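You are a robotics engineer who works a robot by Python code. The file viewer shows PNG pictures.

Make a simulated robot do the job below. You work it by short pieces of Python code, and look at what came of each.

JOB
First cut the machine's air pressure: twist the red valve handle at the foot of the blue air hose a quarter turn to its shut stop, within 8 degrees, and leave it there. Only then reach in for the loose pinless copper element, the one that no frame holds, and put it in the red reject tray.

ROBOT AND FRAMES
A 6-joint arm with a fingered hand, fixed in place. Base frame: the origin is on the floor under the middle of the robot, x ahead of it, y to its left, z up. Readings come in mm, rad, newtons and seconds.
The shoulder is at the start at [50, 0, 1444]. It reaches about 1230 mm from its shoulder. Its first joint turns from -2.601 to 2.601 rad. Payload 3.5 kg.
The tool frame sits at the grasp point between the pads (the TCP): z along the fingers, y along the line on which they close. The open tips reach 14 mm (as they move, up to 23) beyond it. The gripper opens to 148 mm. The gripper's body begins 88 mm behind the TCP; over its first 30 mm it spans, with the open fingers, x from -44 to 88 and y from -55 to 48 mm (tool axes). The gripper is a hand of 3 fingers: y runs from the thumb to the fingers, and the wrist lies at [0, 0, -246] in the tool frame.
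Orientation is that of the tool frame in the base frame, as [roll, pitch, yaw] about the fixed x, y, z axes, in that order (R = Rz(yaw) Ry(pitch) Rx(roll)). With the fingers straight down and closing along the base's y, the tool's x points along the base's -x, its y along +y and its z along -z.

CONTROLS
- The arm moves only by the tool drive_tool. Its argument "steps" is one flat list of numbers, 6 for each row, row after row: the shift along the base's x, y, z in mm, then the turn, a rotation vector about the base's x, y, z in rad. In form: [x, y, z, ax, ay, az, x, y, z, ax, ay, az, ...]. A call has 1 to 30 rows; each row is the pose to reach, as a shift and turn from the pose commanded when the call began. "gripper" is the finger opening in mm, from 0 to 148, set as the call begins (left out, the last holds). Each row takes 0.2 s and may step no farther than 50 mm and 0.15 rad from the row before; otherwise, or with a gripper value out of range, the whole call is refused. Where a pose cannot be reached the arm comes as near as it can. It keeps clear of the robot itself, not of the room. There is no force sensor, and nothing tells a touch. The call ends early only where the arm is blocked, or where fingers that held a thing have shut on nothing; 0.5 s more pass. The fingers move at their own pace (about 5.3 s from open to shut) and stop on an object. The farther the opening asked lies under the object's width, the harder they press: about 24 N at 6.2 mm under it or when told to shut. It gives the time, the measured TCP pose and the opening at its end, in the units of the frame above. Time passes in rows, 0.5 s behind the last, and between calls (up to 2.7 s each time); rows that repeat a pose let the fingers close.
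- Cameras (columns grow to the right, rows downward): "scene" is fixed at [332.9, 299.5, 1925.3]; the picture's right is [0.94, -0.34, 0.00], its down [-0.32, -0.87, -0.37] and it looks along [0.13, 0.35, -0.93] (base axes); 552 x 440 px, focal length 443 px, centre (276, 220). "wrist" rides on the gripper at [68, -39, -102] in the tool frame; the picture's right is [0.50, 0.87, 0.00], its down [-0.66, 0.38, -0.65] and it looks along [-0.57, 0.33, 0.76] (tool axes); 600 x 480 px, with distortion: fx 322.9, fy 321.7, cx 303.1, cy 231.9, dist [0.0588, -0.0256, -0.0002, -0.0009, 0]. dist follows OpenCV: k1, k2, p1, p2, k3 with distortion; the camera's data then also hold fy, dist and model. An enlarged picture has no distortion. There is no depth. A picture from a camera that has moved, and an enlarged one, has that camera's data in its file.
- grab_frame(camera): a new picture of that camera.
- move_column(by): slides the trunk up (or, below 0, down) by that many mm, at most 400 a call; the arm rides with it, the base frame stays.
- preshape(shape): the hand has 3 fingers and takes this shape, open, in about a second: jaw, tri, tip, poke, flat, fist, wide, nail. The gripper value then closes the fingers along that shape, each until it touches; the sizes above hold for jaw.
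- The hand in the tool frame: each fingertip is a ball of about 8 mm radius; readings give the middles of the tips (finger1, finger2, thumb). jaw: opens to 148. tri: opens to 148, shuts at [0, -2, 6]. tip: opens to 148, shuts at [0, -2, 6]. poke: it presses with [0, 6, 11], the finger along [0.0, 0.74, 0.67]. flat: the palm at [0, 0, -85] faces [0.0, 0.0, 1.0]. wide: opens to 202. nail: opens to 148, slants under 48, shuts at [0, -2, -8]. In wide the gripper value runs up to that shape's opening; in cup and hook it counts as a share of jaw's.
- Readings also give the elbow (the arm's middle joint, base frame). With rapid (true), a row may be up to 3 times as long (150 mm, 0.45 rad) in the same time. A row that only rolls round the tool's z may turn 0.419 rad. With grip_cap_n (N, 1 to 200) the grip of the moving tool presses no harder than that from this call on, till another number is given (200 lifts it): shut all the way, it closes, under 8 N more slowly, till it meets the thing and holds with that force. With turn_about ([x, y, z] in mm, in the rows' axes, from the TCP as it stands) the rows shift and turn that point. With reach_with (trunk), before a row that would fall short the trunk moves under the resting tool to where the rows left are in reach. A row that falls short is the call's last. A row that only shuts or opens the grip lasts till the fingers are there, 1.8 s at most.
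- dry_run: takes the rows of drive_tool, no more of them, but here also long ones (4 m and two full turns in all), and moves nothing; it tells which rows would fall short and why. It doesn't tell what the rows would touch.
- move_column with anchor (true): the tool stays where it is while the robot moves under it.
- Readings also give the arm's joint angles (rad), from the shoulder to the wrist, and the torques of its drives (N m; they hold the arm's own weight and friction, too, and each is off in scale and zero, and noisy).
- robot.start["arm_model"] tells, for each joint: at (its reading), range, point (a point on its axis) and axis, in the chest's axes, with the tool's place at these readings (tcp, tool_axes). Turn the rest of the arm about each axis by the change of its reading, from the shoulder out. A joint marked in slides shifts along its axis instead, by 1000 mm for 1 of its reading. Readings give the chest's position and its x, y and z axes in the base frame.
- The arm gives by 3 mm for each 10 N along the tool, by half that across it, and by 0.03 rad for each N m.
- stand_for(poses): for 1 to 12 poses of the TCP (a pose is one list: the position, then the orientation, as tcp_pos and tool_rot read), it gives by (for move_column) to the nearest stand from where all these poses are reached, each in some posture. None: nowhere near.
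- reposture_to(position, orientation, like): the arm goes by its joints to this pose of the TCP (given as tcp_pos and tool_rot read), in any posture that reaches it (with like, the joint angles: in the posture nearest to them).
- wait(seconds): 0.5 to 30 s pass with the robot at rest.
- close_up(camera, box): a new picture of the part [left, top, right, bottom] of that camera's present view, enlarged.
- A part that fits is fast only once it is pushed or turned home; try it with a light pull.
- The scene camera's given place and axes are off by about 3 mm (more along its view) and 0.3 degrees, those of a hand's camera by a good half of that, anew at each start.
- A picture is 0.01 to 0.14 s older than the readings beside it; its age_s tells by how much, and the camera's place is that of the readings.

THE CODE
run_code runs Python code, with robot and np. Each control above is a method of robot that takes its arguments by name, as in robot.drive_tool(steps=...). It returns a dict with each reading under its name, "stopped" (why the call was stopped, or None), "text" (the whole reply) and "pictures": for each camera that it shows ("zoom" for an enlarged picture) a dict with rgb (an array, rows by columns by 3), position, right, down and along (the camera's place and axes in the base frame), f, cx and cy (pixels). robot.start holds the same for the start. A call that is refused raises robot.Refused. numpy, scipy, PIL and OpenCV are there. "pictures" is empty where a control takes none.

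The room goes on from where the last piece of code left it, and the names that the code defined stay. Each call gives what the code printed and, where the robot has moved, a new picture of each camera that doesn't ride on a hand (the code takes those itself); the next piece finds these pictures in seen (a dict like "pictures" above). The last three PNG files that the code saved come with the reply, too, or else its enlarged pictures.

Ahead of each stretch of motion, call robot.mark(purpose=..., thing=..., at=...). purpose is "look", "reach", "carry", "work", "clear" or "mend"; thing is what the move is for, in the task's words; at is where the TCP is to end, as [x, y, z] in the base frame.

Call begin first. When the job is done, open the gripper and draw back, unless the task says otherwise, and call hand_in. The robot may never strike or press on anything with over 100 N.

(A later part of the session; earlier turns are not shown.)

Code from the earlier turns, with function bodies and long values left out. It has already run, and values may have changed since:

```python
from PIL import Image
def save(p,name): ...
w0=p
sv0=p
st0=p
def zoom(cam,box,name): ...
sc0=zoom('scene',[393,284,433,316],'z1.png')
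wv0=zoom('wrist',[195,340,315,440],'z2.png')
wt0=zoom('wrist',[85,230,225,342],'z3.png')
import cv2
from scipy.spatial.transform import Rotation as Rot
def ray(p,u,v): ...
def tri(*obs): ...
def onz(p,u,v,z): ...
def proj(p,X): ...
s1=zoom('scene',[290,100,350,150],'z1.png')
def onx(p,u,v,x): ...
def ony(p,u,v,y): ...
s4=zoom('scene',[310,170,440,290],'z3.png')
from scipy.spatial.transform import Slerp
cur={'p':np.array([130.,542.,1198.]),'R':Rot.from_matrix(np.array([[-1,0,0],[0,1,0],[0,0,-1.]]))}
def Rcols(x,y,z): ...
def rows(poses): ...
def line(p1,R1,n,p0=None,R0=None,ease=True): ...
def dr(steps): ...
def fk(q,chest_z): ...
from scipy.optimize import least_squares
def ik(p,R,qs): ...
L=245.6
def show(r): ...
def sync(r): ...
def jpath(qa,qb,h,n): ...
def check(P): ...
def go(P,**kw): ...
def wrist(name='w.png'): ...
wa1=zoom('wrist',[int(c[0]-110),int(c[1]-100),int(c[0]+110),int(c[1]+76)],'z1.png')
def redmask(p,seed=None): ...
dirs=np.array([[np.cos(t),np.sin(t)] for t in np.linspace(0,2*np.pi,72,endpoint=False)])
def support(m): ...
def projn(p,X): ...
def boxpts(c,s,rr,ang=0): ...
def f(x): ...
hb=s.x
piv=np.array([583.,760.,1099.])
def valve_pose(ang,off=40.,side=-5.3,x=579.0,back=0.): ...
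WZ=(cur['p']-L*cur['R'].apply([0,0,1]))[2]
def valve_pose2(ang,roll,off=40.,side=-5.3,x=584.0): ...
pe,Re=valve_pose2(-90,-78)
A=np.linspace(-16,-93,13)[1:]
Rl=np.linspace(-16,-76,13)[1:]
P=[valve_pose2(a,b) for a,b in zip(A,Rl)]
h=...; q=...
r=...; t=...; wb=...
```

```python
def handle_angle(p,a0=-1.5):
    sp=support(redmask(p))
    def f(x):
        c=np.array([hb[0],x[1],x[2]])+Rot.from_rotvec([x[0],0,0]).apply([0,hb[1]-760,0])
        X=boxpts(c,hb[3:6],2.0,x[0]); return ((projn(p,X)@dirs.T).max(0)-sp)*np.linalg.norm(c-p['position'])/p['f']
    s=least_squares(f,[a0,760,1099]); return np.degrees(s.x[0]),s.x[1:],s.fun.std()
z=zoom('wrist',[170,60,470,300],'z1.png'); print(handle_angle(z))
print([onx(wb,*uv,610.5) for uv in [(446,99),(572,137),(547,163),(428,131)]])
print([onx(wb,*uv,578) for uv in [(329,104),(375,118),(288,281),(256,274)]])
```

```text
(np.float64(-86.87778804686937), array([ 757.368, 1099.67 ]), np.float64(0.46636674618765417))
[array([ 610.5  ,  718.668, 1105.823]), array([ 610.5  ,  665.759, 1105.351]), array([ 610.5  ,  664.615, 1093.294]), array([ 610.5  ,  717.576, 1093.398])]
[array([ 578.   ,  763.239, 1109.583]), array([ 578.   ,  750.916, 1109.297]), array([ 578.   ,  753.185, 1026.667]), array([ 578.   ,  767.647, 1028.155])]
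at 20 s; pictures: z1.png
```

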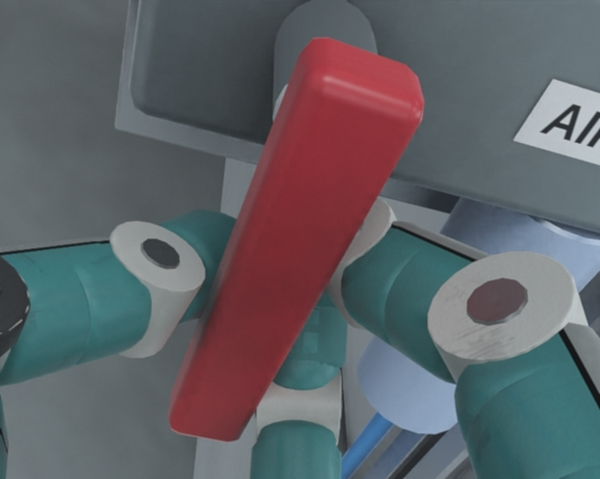

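```python
P=[valve_pose2(-96,-77,x=585),valve_pose2(-99,-77.5,x=585)]
print(ik(*P[-1],cur['q']),dr(rows(P)))
r=go(P)
z=zoom('wrist',[170,60,470,300],'z1.png'); ha=handle_angle(z); print(ha)
if ha[0]<-88:
    robot.mark(purpose='clear',thing='red valve handle',at=[500.,float(cur['p'][1]),float(cur['p'][2])])
    r=go([(cur['p'],cur['R'])],gripper=60)
    z=zoom('wrist',[170,60,470,300],'z2.png'); print(handle_angle(z))
    sb=zoom('scene',[265,90,355,162],'z3.png')
    for t in r['fingertips']: print(np.array(r['tcp_pos'])+Rot.from_euler('xyz',r['tool_rot']).apply(t))
```

```text
(array([-1.204,  0.   ,  0.187,  0.187, -1.413, -1.255, -2.982]), np.float64(1096.94738198389), np.float64(1.1405791373937632e-30)) every row is in reach
None {'tcp_pos': [590.8, 753.2, 1057.6], 'tool_rot': [-2.194, -1.307, -1.006], 'finger_gap': 9.8, 'fingertips': [[3.5, -3.2, 2.9], [2.3, 6.0, 3.6], [0.2, -13.8, 3.0]], 'joint angles': [-1.201, 0.0, 0.199, 0.178, -1.41, -1.248, -2.976], 'joint torques': [-2.71, -0.07, -8.49, -9.29, -1.71, -1.49, 0.04], 'chest position': [1.1, 0.9, 1097.6]}
err [ 5.8    4.692 -2.722] [0.007 0.003 0.005]
(np.float64(-89.30861280428176), array([ 757.292, 1099.812]), np.float64(0.5181985112747334))
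None {'tcp_pos': [585.9, 750.2, 1060.7], 'tool_rot': [-2.184, -1.31, -1.022], 'finger_gap': 62.5, 'fingertips': [[33.4, 17.7, 5.1], [-32.2, 19.2, 5.6], [0.4, -41.2, 6.0]], 'joint angles': [-1.203, 0.0, 0.197, 0.176, -1.414, -1.251, -2.976], 'joint torques': [0.17, -0.09, 0.25, 0.36, -0.67, 0.04, 0.02], 'chest position': [0.1, -0.2, 1096.3]}
err [0.9   1.692 0.378] [ 0.005 -0.001 -0.002]
(np.float64(-89.67595925580237), array([ 758.948, 1100.165]), np.float64(0.3842348818346903))
[ 594.036  725.363 1088.481]
[ 585.588  738.309 1024.709]
[ 595.127  789.968 1068.884]
at 22 s; pictures: scene, z1.png, z2.png, z3.png
```

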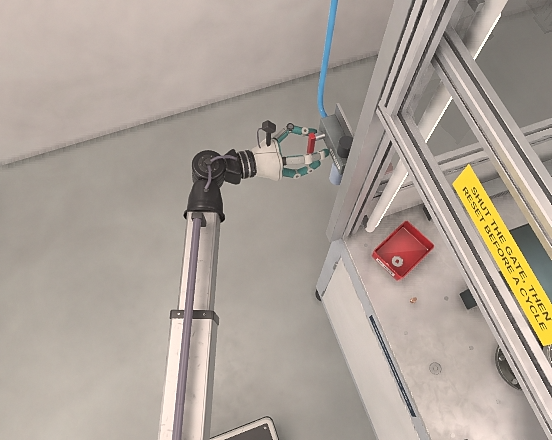

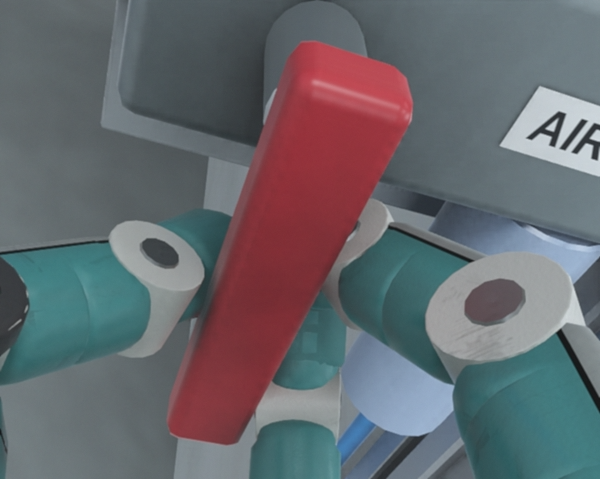

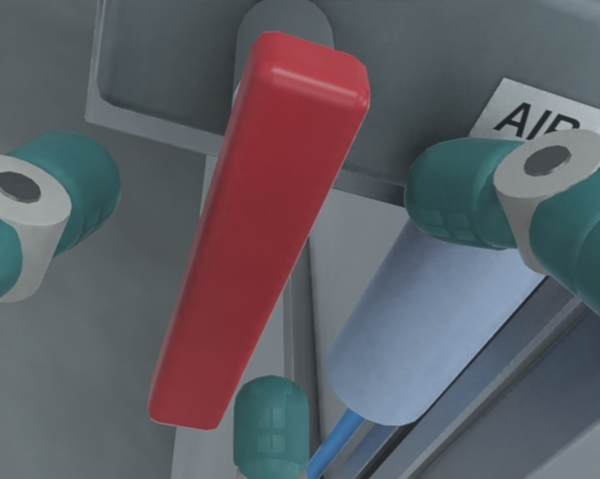

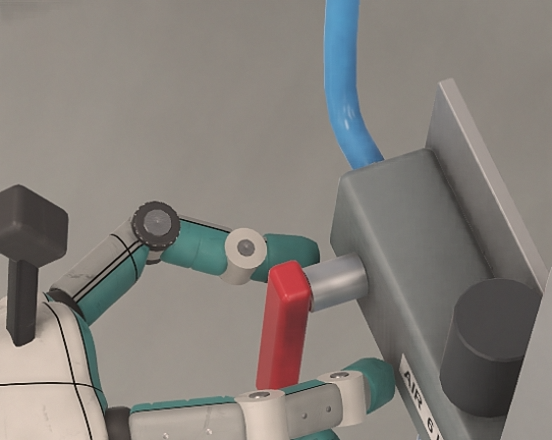

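```python
from scipy.interpolate import PchipInterpolator
def Rdown(yaw_y): # azimuth (deg) of tool y
    a=np.radians(yaw_y); y=np.array([np.cos(a),np.sin(a),0]); z=np.array([0,0,-1.]); return Rcols(np.cross(y,z),y,z)
Rc=Rdown(105)
qa,ha_,_=ik(cur['p'],cur['R'],cur['q'])
qr,_,_=ik(cur['p']-[60,0,0],cur['R'],qa)
R1=Rot.from_rotvec([0,-np.radians(48),0])*Rdown(95)
p1=np.array([335,440,WZ])+L*R1.apply([0,0,1])
q1,h1,_=ik(p1,R1,np.array([-1,0,.05,.05,-.8,-1.2,-1.]))
qc,hc,_=ik(np.array([739,394,WZ-L]),Rc,q1)
print(qa,qr,q1,qc,ha_,h1,p1,sep='\n')
def ss(t): t=np.clip(t,0,1); return t*t*(3-2*t)
N=24
P=[fk(qa+(qr-qa)*ss(i/5)+(q1-qr)*(0.5*ss((i-3)/(N-3))+0.5*np.clip((i-3)/(N-3),0,1)),ha_) for i in range(1,N+1)]
hp=np.array([[36,20,14],[-36,20,14],[0,-40,14],[65,38,-35],[-65,38,-35],[0,-75,-35],[88,-55,-100]])
for p,R in P: print(p,(p+R.apply(hp))[:,0].max())
print(check(P),dr(rows(P)))
```

```text
[-1.204  0.     0.187  0.187 -1.413 -1.255 -2.982]
[-1.274  0.     0.178  0.178 -1.416 -1.324 -2.971]
[-0.996  0.     0.042  0.042 -0.75  -1.155 -0.496]
[-0.52   0.     0.177  0.177 -0.    -1.571 -1.313]
1096.9473819848067
1096.8411860524202
[517.516 440.    932.666]
[ 578.7    748.727 1060.312] 595.882813987348
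[ 563.73   749.043 1060.297] 580.9142527849837
[ 545.966  749.041 1060.297] 563.1501814053777
[ 533.95   739.443 1056.122] 551.4875922509608
[ 531.03   727.926 1051.004] 549.4113802423707
[ 534.412  714.777 1045.09 ] 553.8799010520478
[ 537.767  700.055 1038.506] 558.5573000035487
[ 540.901  684.015 1031.381] 563.2204100066351
[ 543.645  666.916 1023.843] 567.6344432633647
[ 545.855  649.016 1016.023] 571.5591147216799
[ 547.416  630.575 1008.046] 574.7587028770096
[ 548.253  611.844 1000.036] 577.0160493062183
[548.322 593.07  992.108] 578.149400558159
[547.619 574.487 984.368] 578.0299650654869
[546.173 556.317 976.915] 576.5974072507494
[544.046 538.766 969.833] 573.8704686902691
[541.331 522.024 963.196] 569.9505633184872
[538.142 506.262 957.063] 565.0174067827127
[534.617 491.636 951.481] 559.3172047221371
[530.908 478.285 946.486] 556.0366333707566
[527.177 466.334 942.103] 554.943862722297
[523.59  455.898 938.349] 553.6058573685796
[520.316 447.085 935.235] 552.1553901646224
[517.516 440.    932.772] 550.7510620435314
[np.float64(20.388741341737536), 0.17107464308904757] every row is in reach
at 22 s; pictures: scene
```

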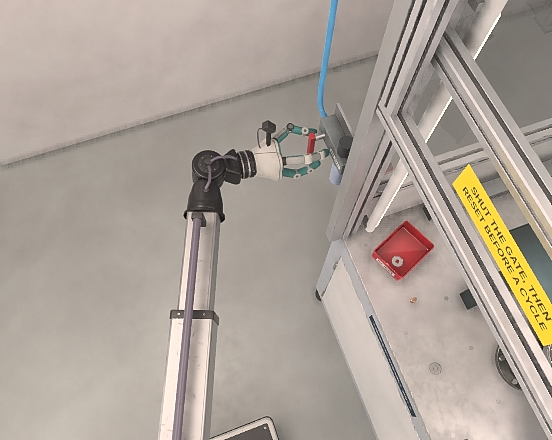

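```python
print('post foot',onz(s4,97,235,790),onz(s4,110,265,790))
qr,_,_=ik(cur['p']-[90,0,0],cur['R'],qa)
R1=Rot.from_rotvec([0,-np.radians(48),0])*Rdown(105)
p1=np.array([325,430,WZ])+L*R1.apply([0,0,1])
q1,h1,_=ik(p1,R1,q1); print(q1)
N=27
P=[fk(qa+(qr-qa)*ss(i/6)+(q1-qr)*(0.5*ss((i-3)/(N-3))+0.5*np.clip((i-3)/(N-3),0,1)),ha_) for i in range(1,N+1)]
mx=[(p+R.apply(hp))[:,0].max() for p,R in P]; print(np.round(mx)); c=check(P); t=dr(rows(P)); print(c,t)
if max(mx[3:])<570 and c[1]<0.149 and t.startswith('every'):
    robot.mark(purpose='clear',thing='red valve handle',at=[float(v) for v in p1])
    r=go(P,gripper=44)
    wc=wrist(); sb=zoom('scene',[265,90,355,162],'z1.png'); print(handle_angle(sb))
```

```text
post foot [601.309 638.852 790.   ] [601.378 613.831 790.   ]
[-1.002  0.     0.035  0.035 -0.752 -1.159 -0.666]
[595. 579. 557. 538. 526. 525. 530. 535. 540. 545. 550. 554. 557. 559. 561. 562. 561. 560. 558. 555. 551. 547. 542. 540. 539. 539. 538.]
[np.float64(21.76232635770566), 0.14104713087867543] every row is in reach
None {'tcp_pos': [508.0, 429.0, 933.8], 'tool_rot': [-2.865, 0.8, -2.763], 'finger_gap': 44.0, 'fingertips': [[25.7, 14.8, 5.9], [-25.3, 15.2, 6.6], [-0.5, -30.6, 6.2]], 'joint angles': [-0.997, 0.0, 0.044, 0.026, -0.747, -1.154, -0.672], 'joint torques': [0.02, -0.09, 0.44, 0.6, -0.39, 0.29, -0.03], 'chest position': [0.1, -0.1, 1099.9]}
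err [ 0.484 -1.     1.043] [0.002 0.001 0.   ]
(np.float64(-89.19152279050856), array([ 760.321, 1099.736]), np.float64(0.22606339704721487))
at 28 s; pictures: scene, w.png, z1.png
```

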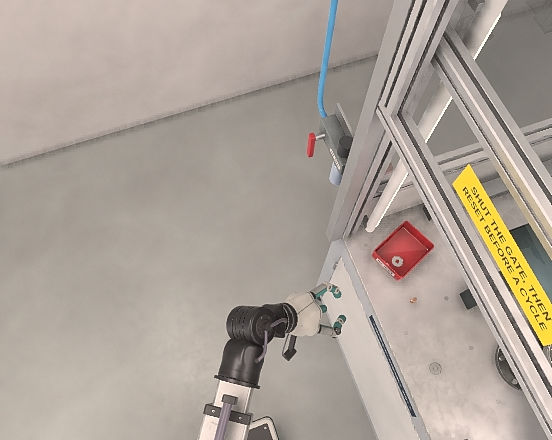

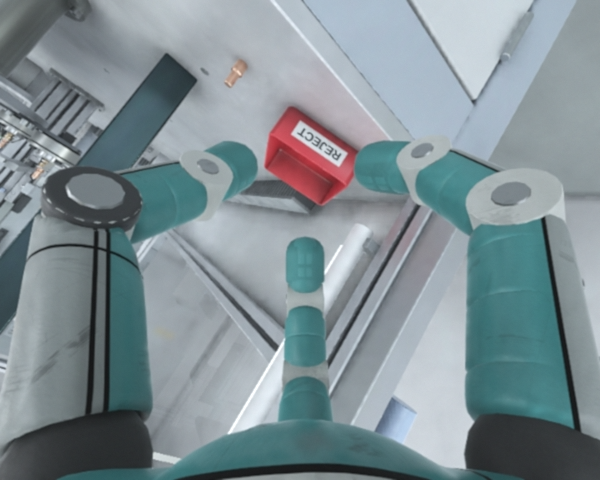

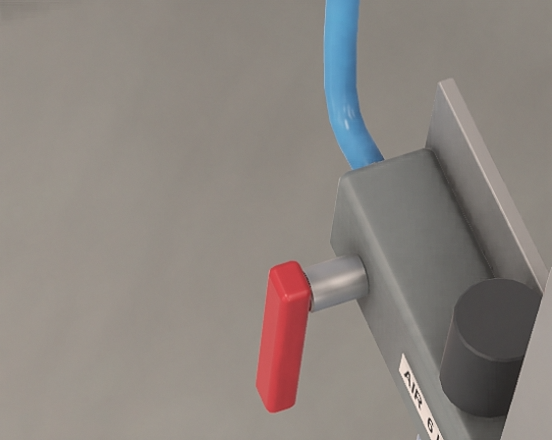

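```python
wc1=zoom('wrist',[206,50,266,98],'z1.png')
wc2=zoom('wrist',[0,40,200,200],'z2.png')
im=np.asarray(wc['rgb']).astype(np.uint8).copy(); im=cv2.resize(im,None,fx=2,fy=2,interpolation=cv2.INTER_CUBIC)
for xy,col in (((739,394),(255,255,0)),((764,521),(0,0,255))):
    for z in range(800,1201,50):
        u=proj(wc,[*xy,z])*2; cv2.circle(im,(int(u[0]),int(u[1])),4,col,-1)
Image.fromarray(im).rotate(180).save('z3.png')
```

```text
at 28 s; pictures: z1.png, z2.png, z3.png
```

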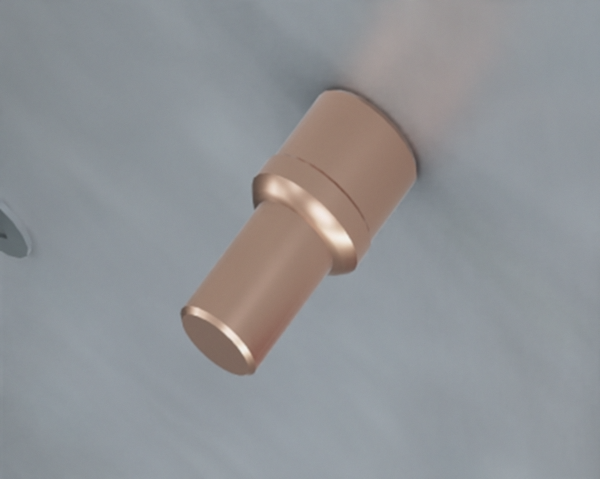

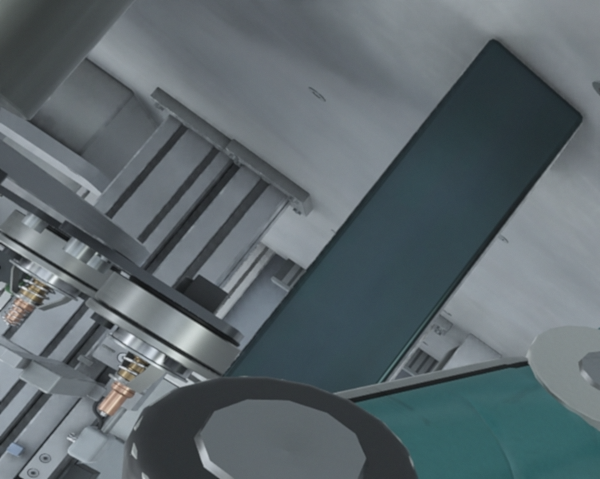

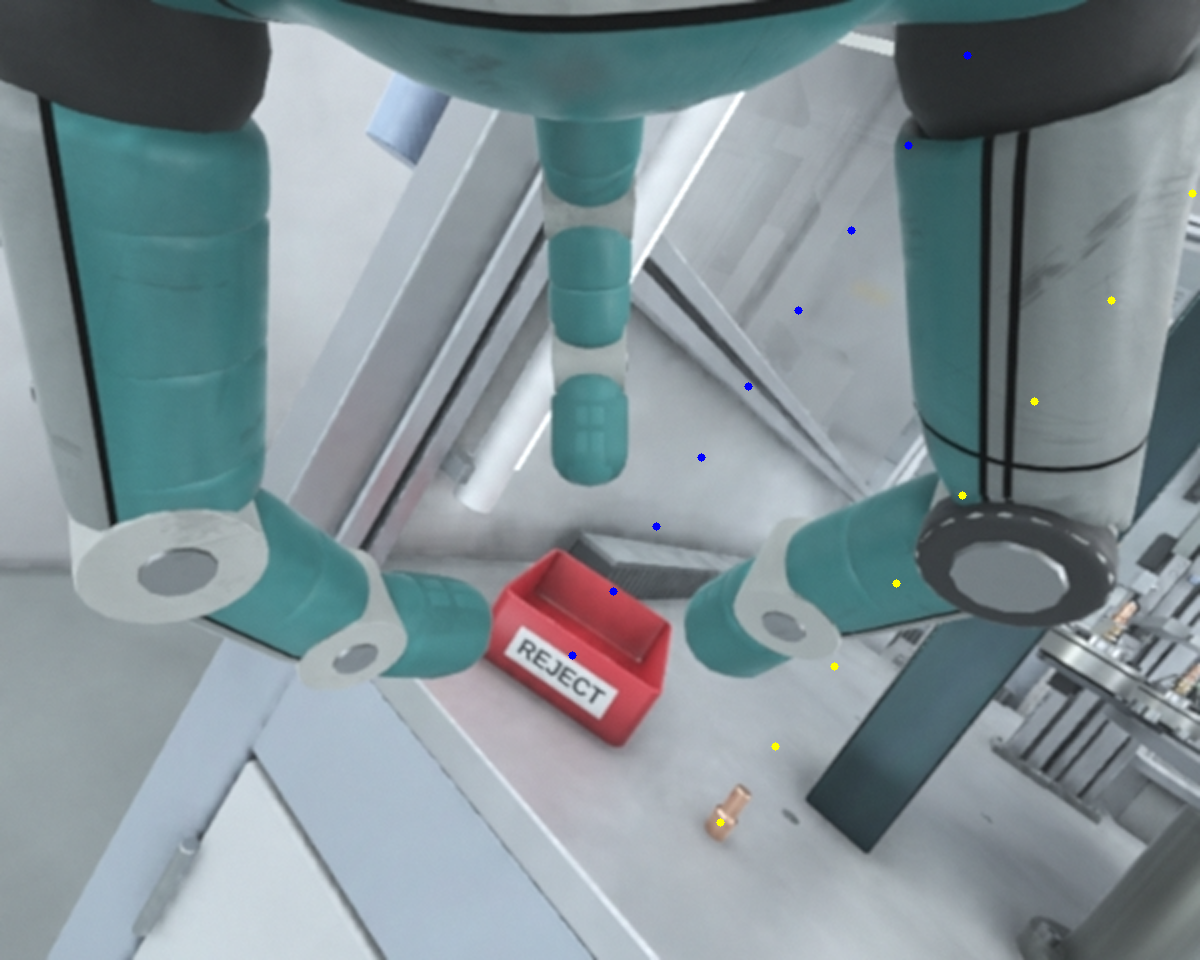

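```python
top,e=tri((sc0,307,205),(wc1,216,344)); print('top',top,e)
print('base',tri((sc0,268,234),(wc1,368,134)))
D=(top-wc1['position'])@wc1['along']; print('mm/px',D/wc1['f'], 'top dia',np.hypot(254-181,372-311)*D/wc1['f'],'base dia',np.hypot(356-254,266-178)*D/wc1['f'])
for zz in (788,790,792,800,805,808,820): print(zz,proj(wc1,[top[0],top[1],zz]),proj(sc0,[top[0],top[1],zz]))
print('post',onz(wc2,495,40,790),onz(wc2,582,118,790), onz(st0,383,170,790),onz(st0,397,201,790))
print('lamp',tri((s4,259,213),(wc,360,228)),tri((s4,259,213),(wt0,470,308)))
print('washer',onz(s4,358,335,795))
print('tray',[onz(s4,*uv,831) for uv in [(268,293),(390,181),(498,277),(379,398)]])
a=zoom('scene',[460,190,552,330],'z1.png'); b=zoom('wrist',[0,150,160,400],'z2.png')
s5=zoom('scene',[215,270,360,386],'z3.png')
for zz in (790,900,1000,1050,1100,1200): print(zz,proj(a,[870,370,zz]),proj(b,[870,370,zz]))
```

```text
top [737.585 393.6   822.202] [0.2, 0.2]
base (array([738.772, 393.544, 793.686]), [0.3, 0.3])
mm/px 0.10076961716609602 top dia 9.586363621384494 base dia 13.575129896929553
788 [404.774  91.128] [254.418 243.486]
790 [393.994 105.762] [257.457 241.36 ]
792 [383.192 120.425] [260.506 239.226]
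800 [339.772 179.365] [272.802 230.624]
805 [312.46 216.44] [280.57  225.189]
808 [296.007 238.774] [285.262 221.907]
820 [229.706 328.774] [304.264 208.613]
post [877.425 324.212 790.   ] [879.279 368.484 790.   ] [865.05  371.786 790.   ] [862.222 326.457 790.   ]
lamp (array([697.681, 595.205, 858.873]), [0.6, 0.6]) (array([701.808, 596.64 , 847.215]), [1.3, 1.3])
washer [748.017 502.15  795.   ]
tray [array([688.506, 545.194, 831.   ]), array([807.139, 592.703, 831.   ]), array([846.616, 500.495, 831.   ]), array([728.756, 450.014, 831.   ])]
790 [268.738 322.79 ] [ 397.74  -135.506]
900 [325.875 290.896] [303.229 -10.785]
1000 [388.464 255.958] [209.978 112.275]
1050 [424.576 235.8  ] [160.451 177.633]
1100 [464.593 213.462] [108.826 245.76 ]
1200 [559.187 160.659] [ -1.275 391.055]
at 28 s; pictures: z1.png, z2.png, z3.png
```

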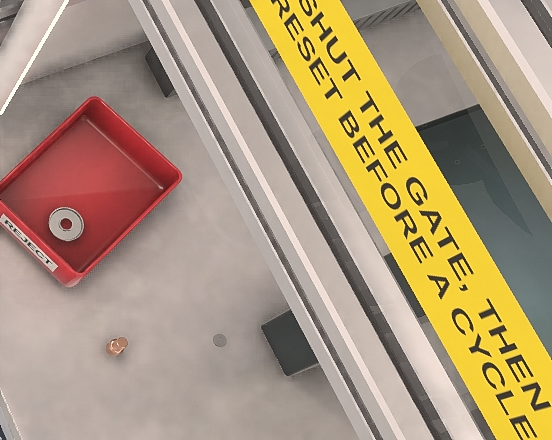

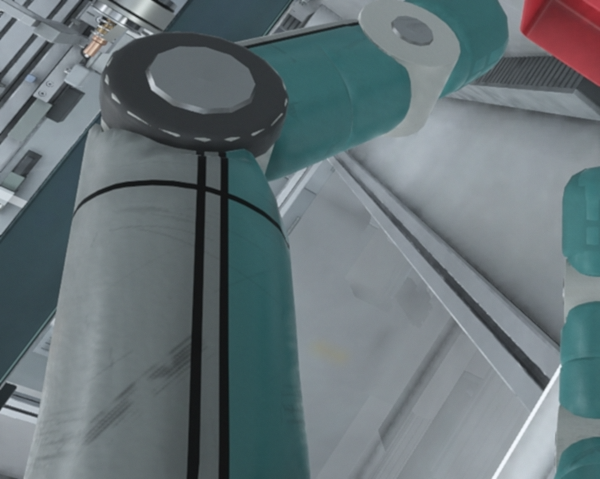

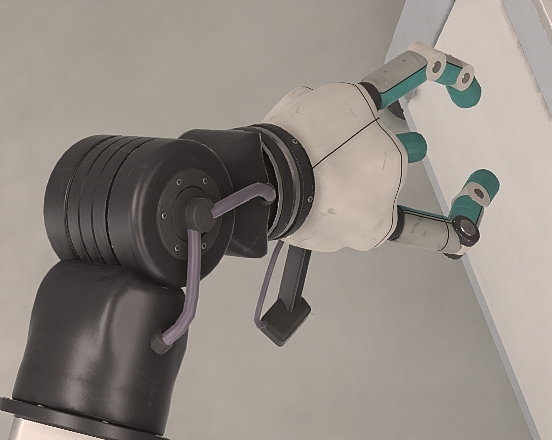

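```python
a=zoom('scene',[480,205,552,300],'z1.png')
im=np.asarray(a['rgb']).astype(float); im=np.clip((im/255)**0.6*300-40,0,255).astype(np.uint8)
for yy in (326,370):
  for zz in range(950,1300,50):
    u=proj(a,[865,yy,zz]); cv2.circle(im,(int(u[0]),int(u[1])),2,(255,0,0),-1)
Image.fromarray(im).resize((1104,880),Image.BICUBIC).save('z1.png')
aa=zoom('scene',[460,190,552,330],'z0.png')
im=np.asarray(wc['rgb']).astype(np.uint8).copy(); im=cv2.resize(im,None,fx=2,fy=2,interpolation=cv2.INTER_CUBIC)
im0=cv2.resize(np.asarray(w0['rgb']).astype(np.uint8),None,fx=2,fy=2,interpolation=cv2.INTER_CUBIC)
for zz in range(800,1400,50):
    X=onz(aa,480,105,zz); u=proj(wc,X)*2; print(X,u); cv2.circle(im,(int(u[0]),int(u[1])),4,(255,0,0),-1)
    u=proj(w0,X)*2; cv2.circle(im0,(int(u[0]),int(u[1])),4,(255,0,0),-1)
import os; os.remove('z0.png')
Image.fromarray(im).save('z2.png'); Image.fromarray(im0).save('z3.png')
```

```text
[1130.256  476.132  800.   ] [430.306 306.597]
[1094.828  468.284  850.   ] [404.628 337.325]
[1059.399  460.436  900.   ] [375.331 372.204]
[1023.97   452.587  950.   ] [341.545 412.2  ]
[ 988.542  444.739 1000.   ] [302.094 458.626]
[ 953.113  436.891 1050.   ] [255.369 513.299]
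[ 917.685  429.043 1100.   ] [199.154 578.777]
[ 882.256  421.194 1150.   ] [130.46  658.669]
[ 846.827  413.346 1200.   ] [ 45.645 757.832]
[ 811.399  405.498 1250.   ] [-57.879 881.419]
[ 775.97  397.65 1300.  ] [-172.395 1027.426]
[ 740.542  389.802 1350.   ] [-233.296 1144.168]
at 28 s; pictures: z1.png, z2.png, z3.png
```

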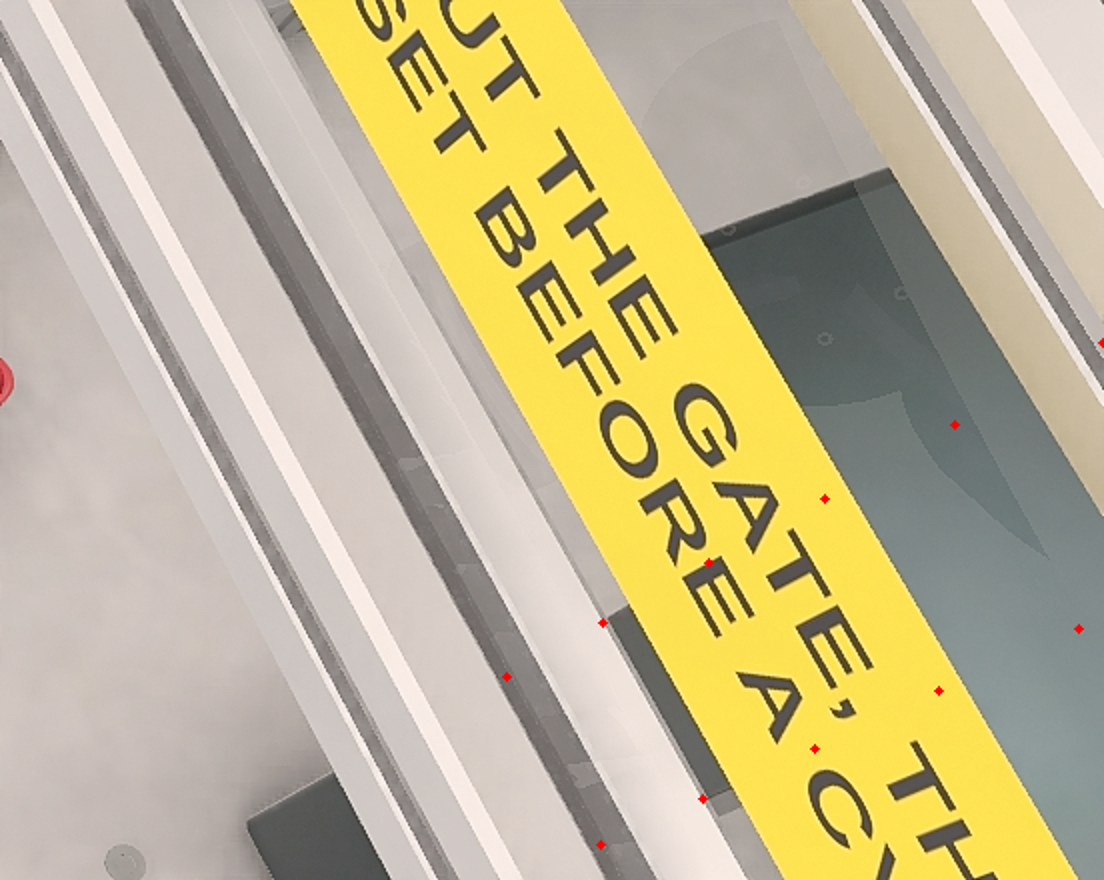

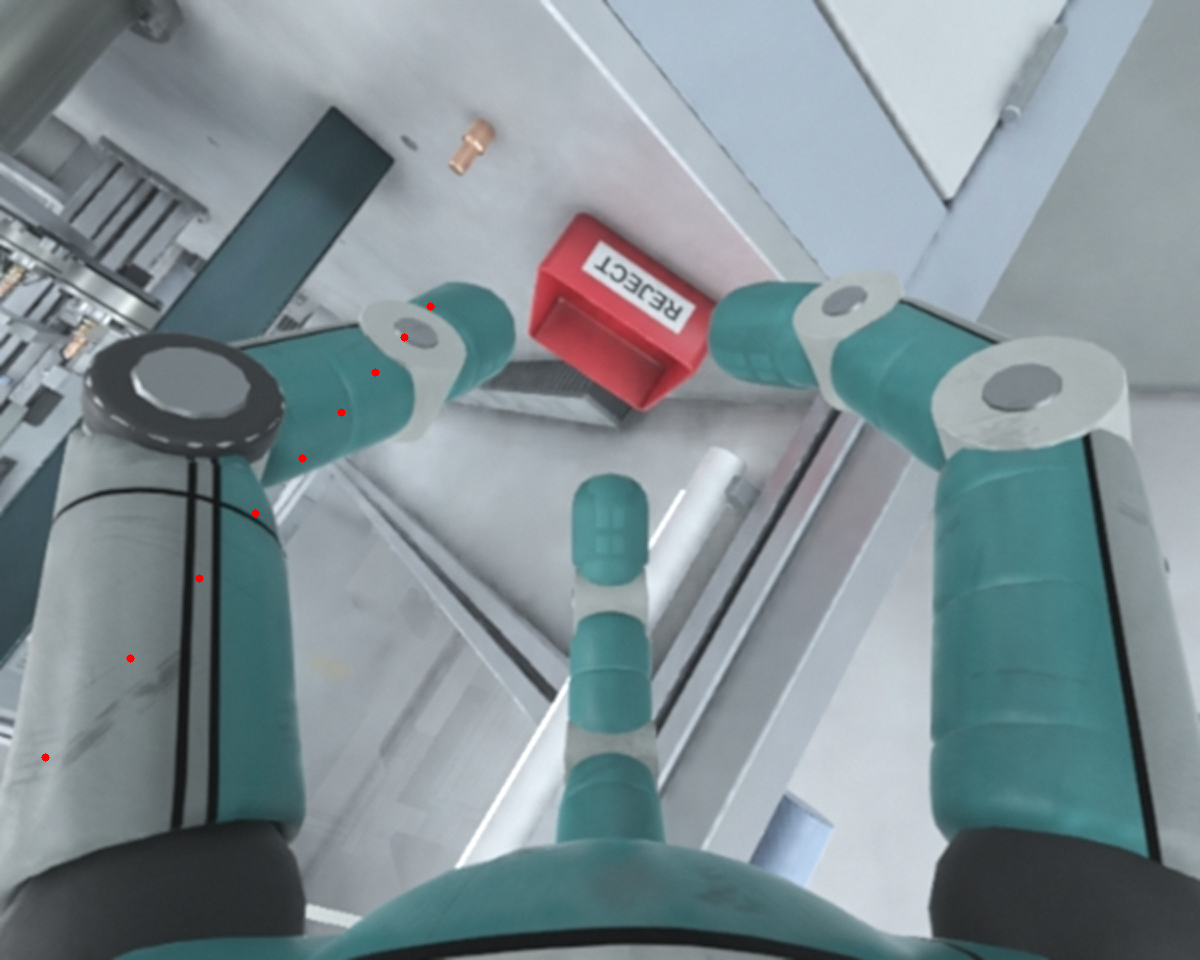

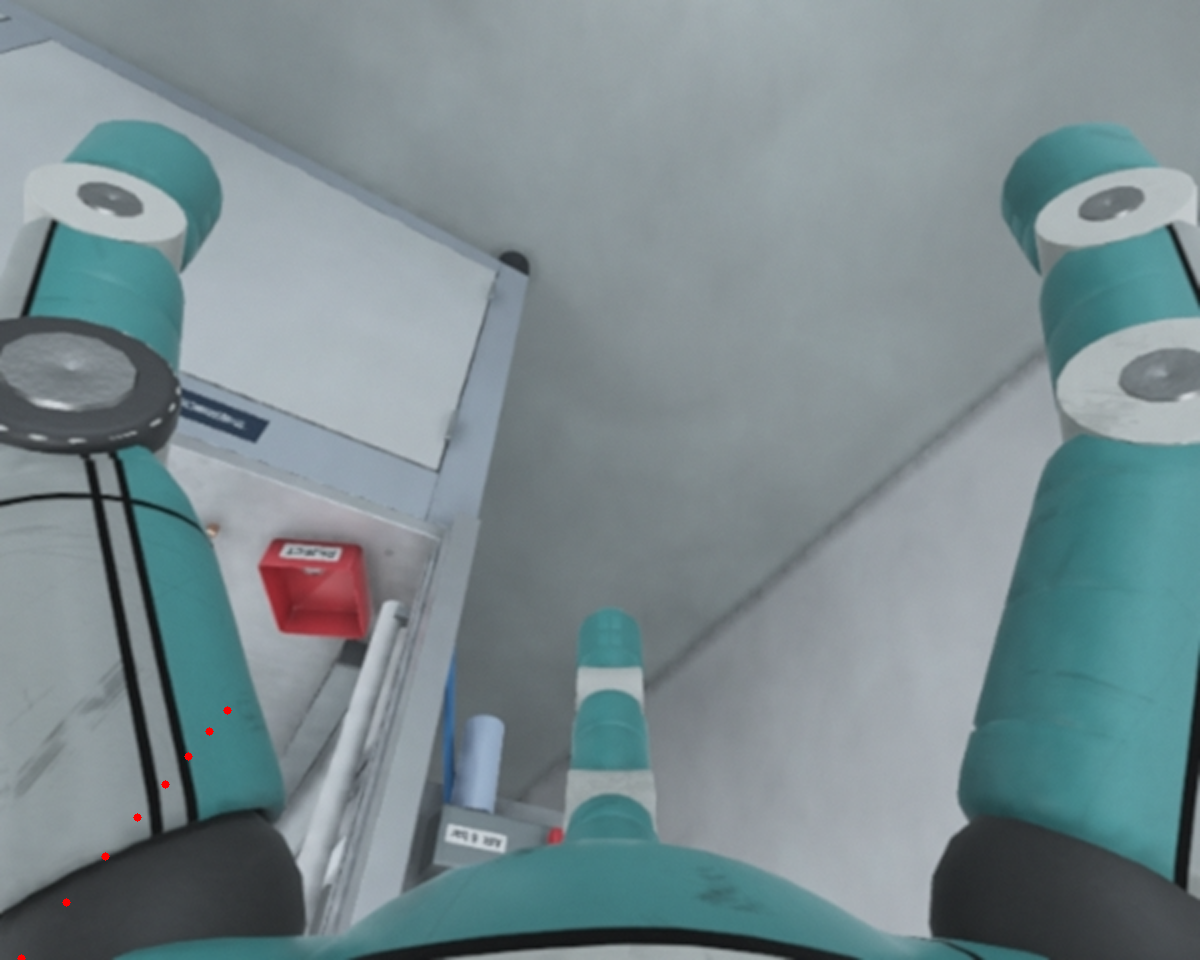

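```python
ims=[robot.close_up(camera='wrist',box=[100,290,320,466])['pictures']['zoom'] for i in range(4)]; m=ims[0]
im=np.mean([np.asarray(i['rgb']).astype(float) for i in ims],0); reg=im[100:350,160:330]; mu=reg.mean((0,1))
im=np.clip((im-mu)*6+128,0,255).astype(np.uint8); im=cv2.resize(im,None,fx=2,fy=2,interpolation=cv2.INTER_CUBIC)
for zz in range(1000,1500,50):
    u=proj(m,[865,2*637-350,zz])*2; cv2.circle(im,(int(u[0]),int(u[1])),3,(255,0,0),-1); cv2.putText(im,str(zz),(int(u[0])+5,int(u[1])),0,0.5,(255,0,0))
Image.fromarray(im).save('z1.png')
b=zoom('wrist',[0,270,100,400],'z2.png')
W=np.array(r['tcp_pos'])-L*cur['R'].apply([0,0,1]); print(W,proj(s5,W),(W-s5['position'])@s5['along']/s5['f'],wc['position'])
for zz in (1100,1150,1200): print(proj(b,[870,370,zz]))
```

```text
[ 325.484  429.    1098.138] [126.614 214.103] 0.483227144947555 [396.5 373.4 960.6]
[210.842  31.195]
[106.495 168.897]
[ -2.468 312.69 ]
at 28 s; pictures: z1.png, z2.png
```

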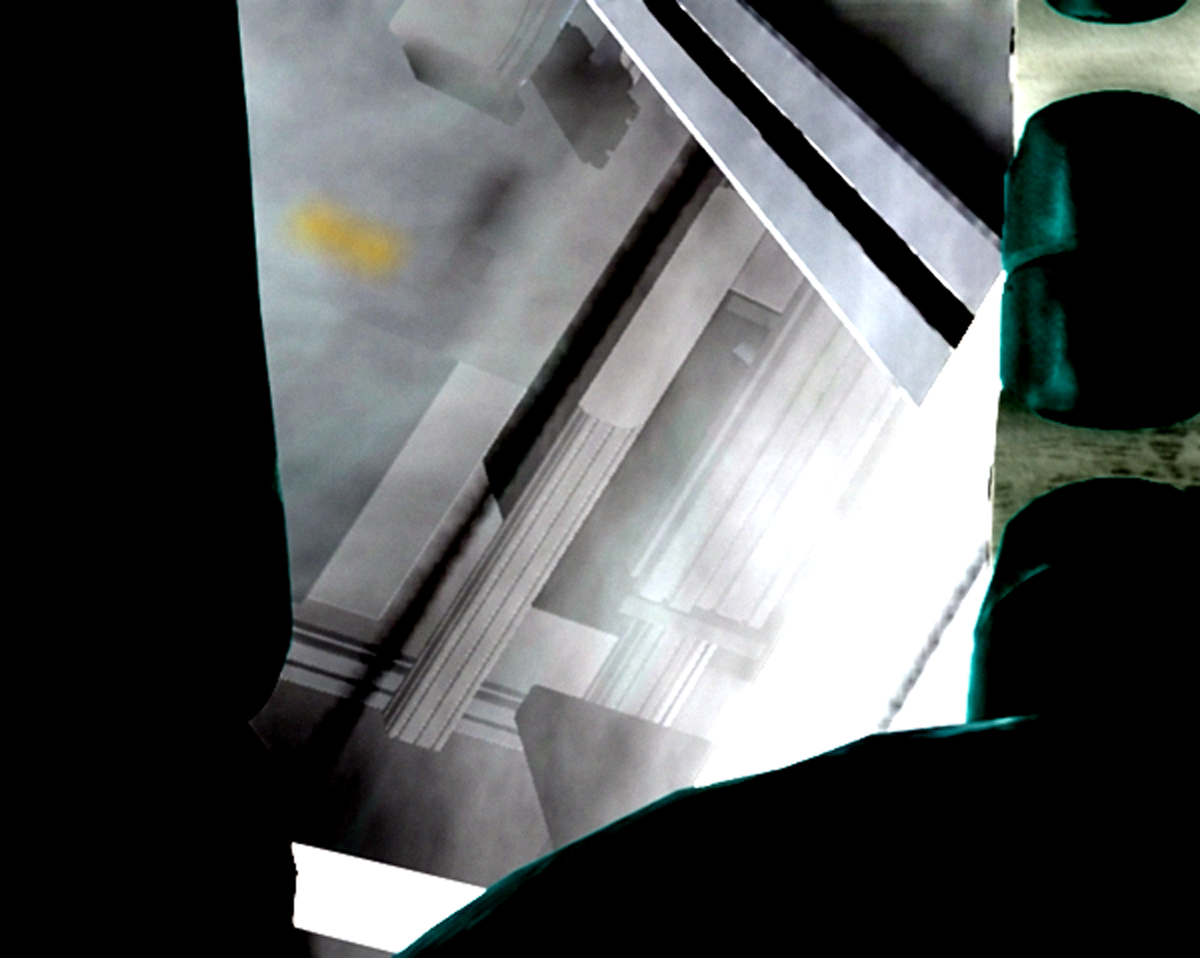

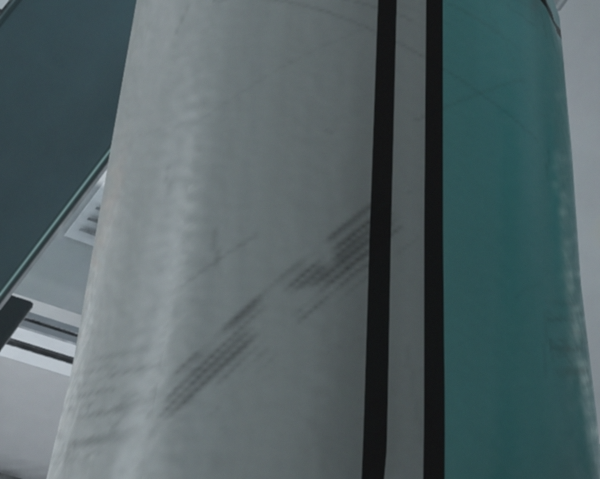

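```python
o1,d1=ray(aa,415,132); _,d2=ray(aa,480,105); n=np.cross(d1,d2)
for uv in ((32,300),(1,349)):
    o,d=ray(b,*uv); print(o+d*((o1-o)@n)/(d@n))
cop=np.array([737.8,393.6])
qa,ha_,_=ik(cur['p'],cur['R'],cur['q']); print(ha_,cur['h'])
qc,hc,_=ik(np.array([*cop,ha_-L]),Rc,qa)
Wa=cur['p']-L*cur['R'].apply([0,0,1]); Wb=np.array([*cop,Wa[2]])
N=16; sl=Slerp([0,1],Rot.concatenate([cur['R'],Rc])); P=[]
for i in range(1,N+1):
    t=i/N; u=0.25*t+0.75*ss(t); v=ss(min(1,t*1.15)); R=sl(v); W=Wa+(Wb-Wa)*u; W[1]=Wa[1]+(Wb[1]-Wa[1])*ss(t*1.5)
    P.append((W+L*R.apply([0,0,1]),R))
print(np.array([p for p,R in P]),check(P),dr(rows(P)))
```

```text
[2249.983  381.105 1872.021]
[1880.575  383.62  1741.275]
1096.9473820696148 1099.9
[[515.398 429.1   930.514]
 [525.804 426.641 924.371]
 [538.11  422.982 915.348]
 [551.658 418.483 904.564]
 [565.889 413.504 893.144]
 [580.424 408.405 882.12 ]
 [595.089 403.546 872.338]
 [609.901 399.288 864.379]
 [625.013 395.988 858.513]
 [640.64  394.009 854.693]
 [656.991 393.6   852.598]
 [674.222 393.6   851.724]
 [692.42  393.6   851.509]
 [711.597 393.6   851.496]
 [727.873 393.6   851.496]
 [737.8   393.6   851.496]] [np.float64(19.1763931367021), 0.08977627674370008] every row is in reach
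at 28 s; pictures: scene
```

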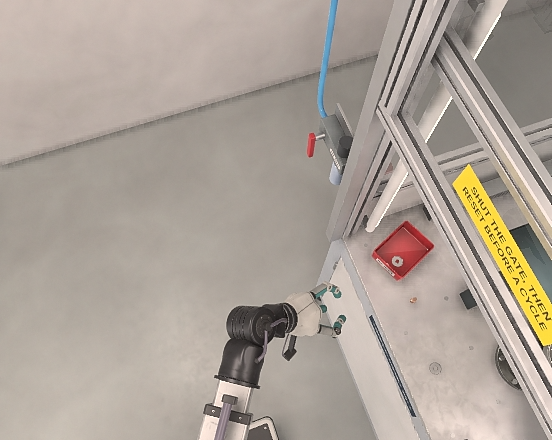

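```python
robot.mark(purpose='reach',thing='loose pinless copper element',at=[737.8,393.6,820.])
r=go(P,gripper=36)
wd=wrist(); c=proj(wd,[*cop,810]); wd1=zoom('wrist',[int(c[0]-60),int(c[1]-48),int(c[0]+60),int(c[1]+48)],'z1.png')
s6=zoom('scene',[350,210,490,322],'z2.png')
for zz in (792,805,822): print(zz,proj(wd1,[*cop,zz]))
```

```text
None {'tcp_pos': [739.2, 394.3, 851.7], 'tool_rot': [3.141, 0.003, -2.879], 'finger_gap': 36.2, 'fingertips': [[22.9, 13.0, 5.7], [-23.9, 13.0, 6.7], [0.4, -26.0, 5.7]], 'joint angles': [-0.52, 0.0, 0.185, 0.168, 0.0, -1.567, -1.312], 'joint torques': [0.4, -0.07, -0.58, -0.45, -0.06, 0.05, -0.05], 'chest position': [-0.1, 0.1, 1098.2]}
err [1.4   0.7   0.204] [ 0.001 -0.003  0.001]
792 [301.6 159.7]
805 [301.133 217.432]
822 [300.43  304.445]
at 32 s; pictures: scene, w.png, z1.png, z2.png
```

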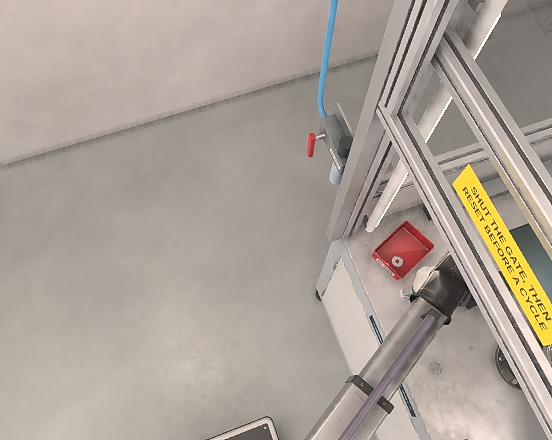

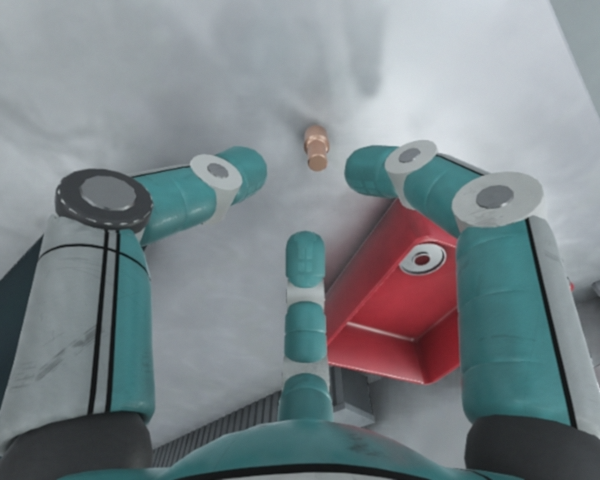

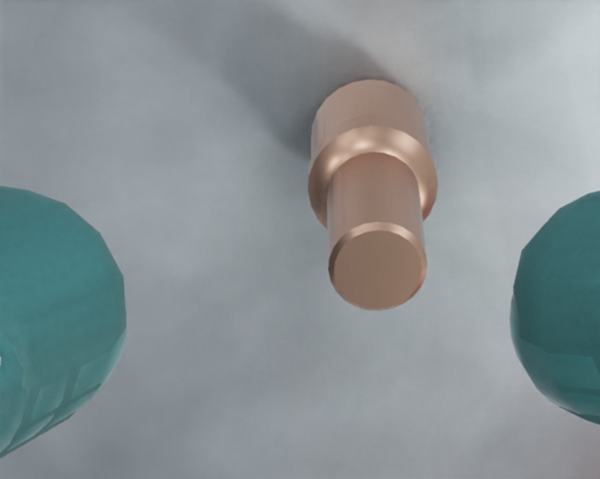

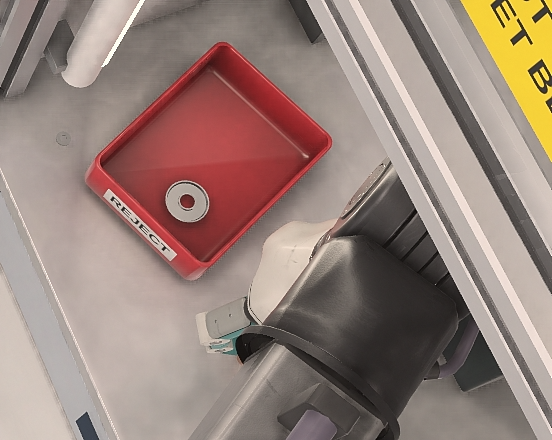

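```python
Rm=Rot.from_euler('xyz',r['tool_rot']); pm=np.array(r['tcp_pos'])
print({k:v for k,v in wd1.items() if k!='rgb'})
print('sc+wd',tri((sc0,307,205),(wd1,378,270)),'wc+wd',tri((wc1,216,344),(wd1,378,270)),'all',tri((sc0,307,205),(wc1,216,344),(wd1,378,270)))
for zz in (816,819,822,825,828): 
    X=onz(wd1,378,270,zz); print(X,'dia',98*((X-wd1['position'])@wd1['along']+0.5)/wd1['f'])
print('washer',tri((s6,186,201),(wd,422,259)),onz(wd,422,259,797),onz(s6,186,201,797))
print('tray far corner',tri((s6,221,42),(wd,427,384)))
wf=zoom('wrist',[205,120,405,280],'z1.png')
im=np.asarray(wf['rgb']).astype(np.uint8).copy()
for t in r['fingertips']:
    X=pm+Rm.apply(t); u=proj(wf,X); rad=8*wf['f']/((X-wf['position'])@wf['along']); print(u,rad); cv2.circle(im,(int(round(u[0])),int(round(u[1]))),int(round(rad)),(255,0,0),1)
Image.fromarray(im).resize((1200,958),Image.BICUBIC).save('z1.png')
wg=zoom('wrist',[300,180,520,400],'z2.png')
```

```text
{'position': array([683.6, 340.5, 952.9]), 'right': array([-0.706,  0.708, -0.002]), 'down': array([0.534, 0.535, 0.655]), 'along': array([ 0.465,  0.462, -0.756]), 'f': 1618.9, 'cx': 305.2, 'cy': 613.5, 'age_s': 0.022}
sc+wd (array([730.758, 392.874, 830.935]), [3.4, 3.4]) wc+wd (array([728.653, 393.518, 826.16 ]), [0.7, 0.7]) all (array([732.773, 393.909, 824.81 ]), [3.6, 1.0, 3.5])
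[732.479 398.622 816.   ] dia 9.292224354234996
[731.408 397.349 819.   ] dia 9.08925963059719
[730.337 396.075 822.   ] dia 8.886294906959382
[729.266 394.801 825.   ] dia 8.683330183321573
[728.195 393.528 828.   ] dia 8.480365459683764
washer (array([739.304, 500.449, 807.453]), [3.5, 3.5]) [739.357 510.506 797.   ] [746.837 502.579 797.   ]
tray far corner (array([799.083, 587.72 , 839.073]), [2.5, 2.5])
[465.267 163.37 ] 63.06367625918111
[283.757 388.389] 51.6027974215771
[110.433 163.735] 63.02306798246123
at 32 s; pictures: z1.png, z2.png
```

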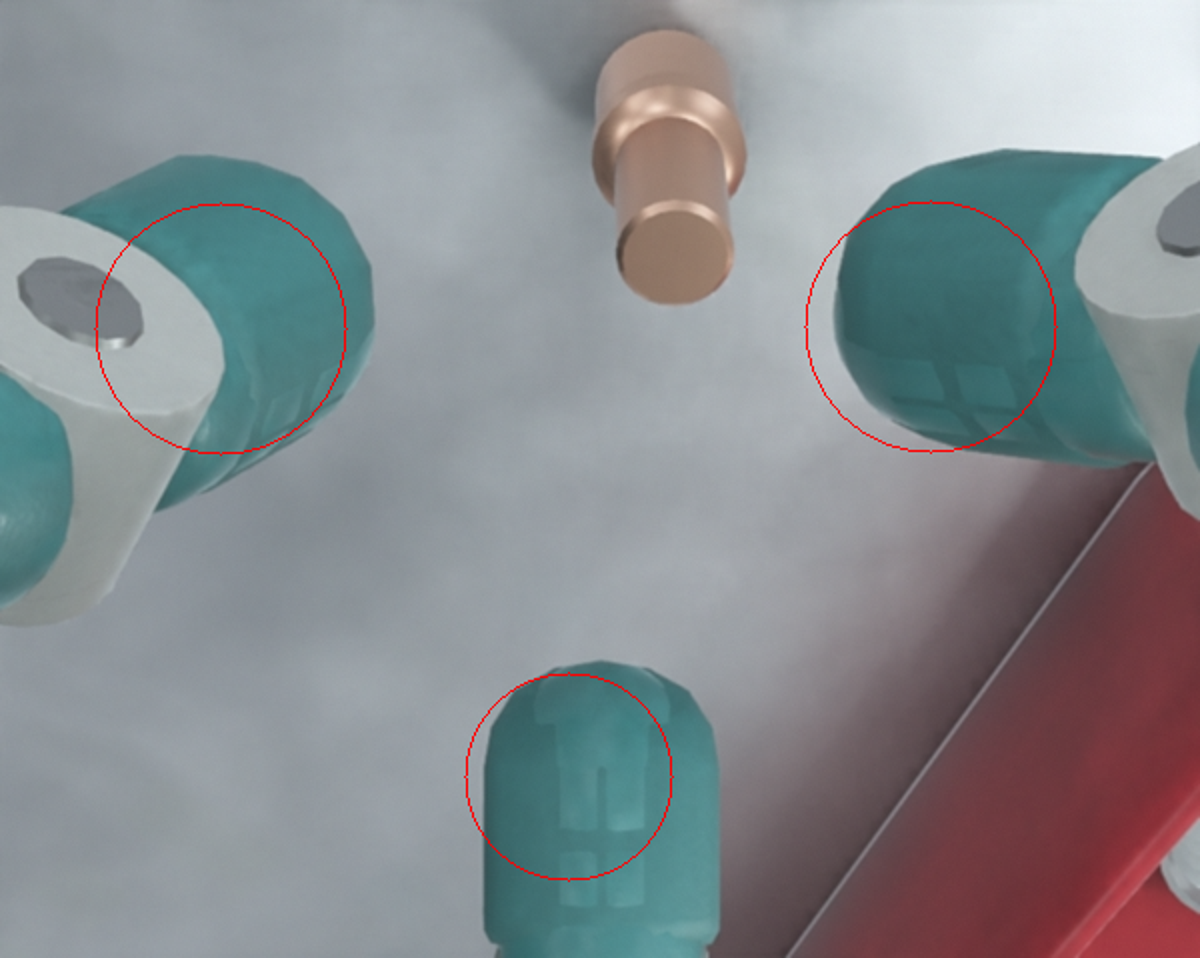

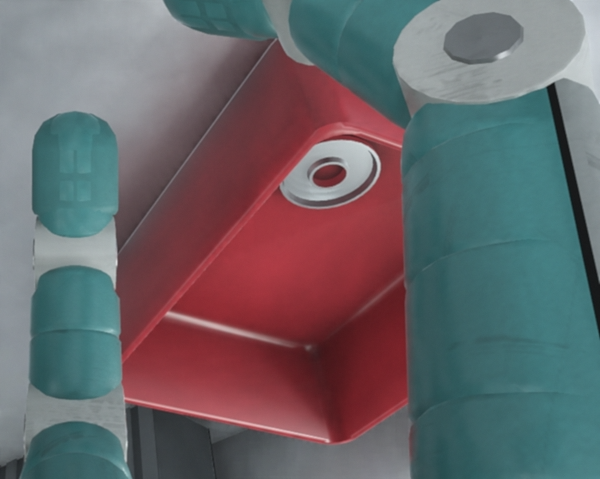

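```python
def copmask(p,th):
    a=cv2.GaussianBlur(np.asarray(p['rgb']).astype(np.float32),(0,0),1); m=((a[...,0]-a[...,2])>th).astype(np.uint8)
    n,l,st,_=cv2.connectedComponentsWithStats(m); k=1+np.argmax(st[1:,4]); return l==k
cm=[(sc0,copmask(sc0,52),'s'),(wc1,copmask(wc1,14),'w'),(wd1,copmask(wd1,14),'w')]
vis=[]
for p,m_,_ in cm:
    im=np.asarray(p['rgb']).astype(np.uint8).copy(); cs,_=cv2.findContours(m_.astype(np.uint8),0,1); cv2.drawContours(im,cs,-1,(0,255,0),1); vis.append(im[40:400,150:470])
Image.fromarray(np.hstack(vis)).save('z1.png')
csup=[(p,support(m_),k) for p,m_,k in cm]
def adj(p,d):
    B=np.array([p['right'],p['down'],p['along']]).T; B2=B@Rot.from_rotvec(d[3:]).as_matrix()
    q=dict(p); q['position']=p['position']+B@d[:3]; q['right'],q['down'],q['along']=B2.T; return q
th=np.linspace(0,2*np.pi,90,endpoint=False); circ=np.c_[np.cos(th),np.sin(th),0*th]
def coppts(c):
    x,y,z0,z1,z2,z3,r0,r1,r2=c
    return np.vstack([circ*rr+[x,y,zz] for zz,rr in ((z0,r0-.4),(z0+.4,r0),(z1,r1),(z2,r1),(z3-.5,r2),(z3,r2-.5))])
pts=[([(s6,186,201,'s'),(wg,330,174,'w')],[745,505,797]),
     ([(sv0,281,255,'s'),(wv0,289,414,'w')],[611,724,1102]),([(sv0,320,337,'s'),(wv0,146,385,'w')],[611,675,1102]),
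     ([(s4,242,276,'s'),(wt0,461,199,'w')],[688,572,791]),
     ([(aa,220,340,'s'),(wc,204.7,71.5,'w')],[820,370,791]),
     ([(sc0,307,205,'s'),(wc1,216,344,'w'),(wd1,378,270,'w')],[735,395,822])]
hv=[(s1,support(redmask(s1)),'s'),(wa1,support(redmask(wa1)),'w')]
tipsW=[pm+Rm.apply(t) for t in ([22.6,13.05,6],[-22.6,13.05,6],[0,-26.1,6])]
def f(x):
    D={'s':x[:6],'w':x[6:12]}; res=[x[:3]/[3,3,5],x[3:6]/0.005,x[6:9]/[1.8,1.8,2.5],x[9:12]/0.003]
    X=coppts(x[12:21])
    for p,s_,k in csup:
        q=adj(p,D[k]); sc=np.linalg.norm(X[0]-q['position'])/q['f']; res.append(((projn(q,X)@dirs.T).max(0)-s_)*sc/(2.5 if k=='s' else 0.5))
    res.append([(x[15]-x[14]-10.5)/2,(x[16]-x[14]-13)/2])
    X=boxpts(x[21:24],x[24:27],2.0)
    for p,s_,k in hv:
        q=adj(p,D[k]); sc=np.linalg.norm(X[0]-q['position'])/q['f']; res.append(((projn(q,X)@dirs.T).max(0)-s_)*sc/5)
    for i,(obs,_) in enumerate(pts):
        X=x[27+3*i:30+3*i]
        for p,u,v,k in obs:
            q=adj(p,D[k]); dd=np.linalg.norm(X-q['position']); res.append((proj(q,X)-[u,v])*dd/q['f']/(0.7 if k=='s' else 0.7+dd*0.0015))
    q=adj(wf,D['w']); U=np.array([proj(q,t) for t in tipsW])
    res.append([((U[0,0]+U[2,0])/2-302.3)/1.5,(U[1,0]-301)/1.5,((U[0,1]+U[2,1])/2-150)/5,(U[1,1]-385)/6])
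    return np.concatenate([np.ravel(a_) for a_ in res])
x0=np.r_[np.zeros(12),735,395,792,803,805,822,6.2,6.6,4.6,hb[:6],np.ravel([p_[1] for p_ in pts])]
s=least_squares(f,x0,x_scale=np.r_[[1]*3,[.002]*3,[1]*3,[.002]*3,[1]*(len(x0)-12)]); X=s.x
print(s.cost,X[:6],X[6:12],X[12:21],X[21:27],X[27:].reshape(-1,3),sep='\n'); DS,DW=X[:6],X[6:12]
print(np.sqrt(np.diag(np.linalg.pinv(s.jac.T@s.jac)))[12:21])
```

```text
4.982304315027448
[-1.227  0.182 -2.74  -0.001 -0.003  0.   ]
[-2.036  0.826  2.264 -0.001  0.001 -0.001]
[730.817 393.291 800.12  810.62  812.972 827.94    5.449   5.921   4.157]
[ 578.421  789.872 1100.598   11.588   80.533   14.89 ]
[[ 738.988  501.241  805.208]
 [ 606.853  722.36  1105.059]
 [ 607.029  673.865 1105.342]
 [ 681.593  570.942  798.894]
 [ 816.163  370.398  800.707]
 [ 730.86   393.323  827.818]]
[0.396 0.47  0.736 2.099 1.799 0.747 0.111 0.144 0.122]
at 32 s; pictures: z1.png
```

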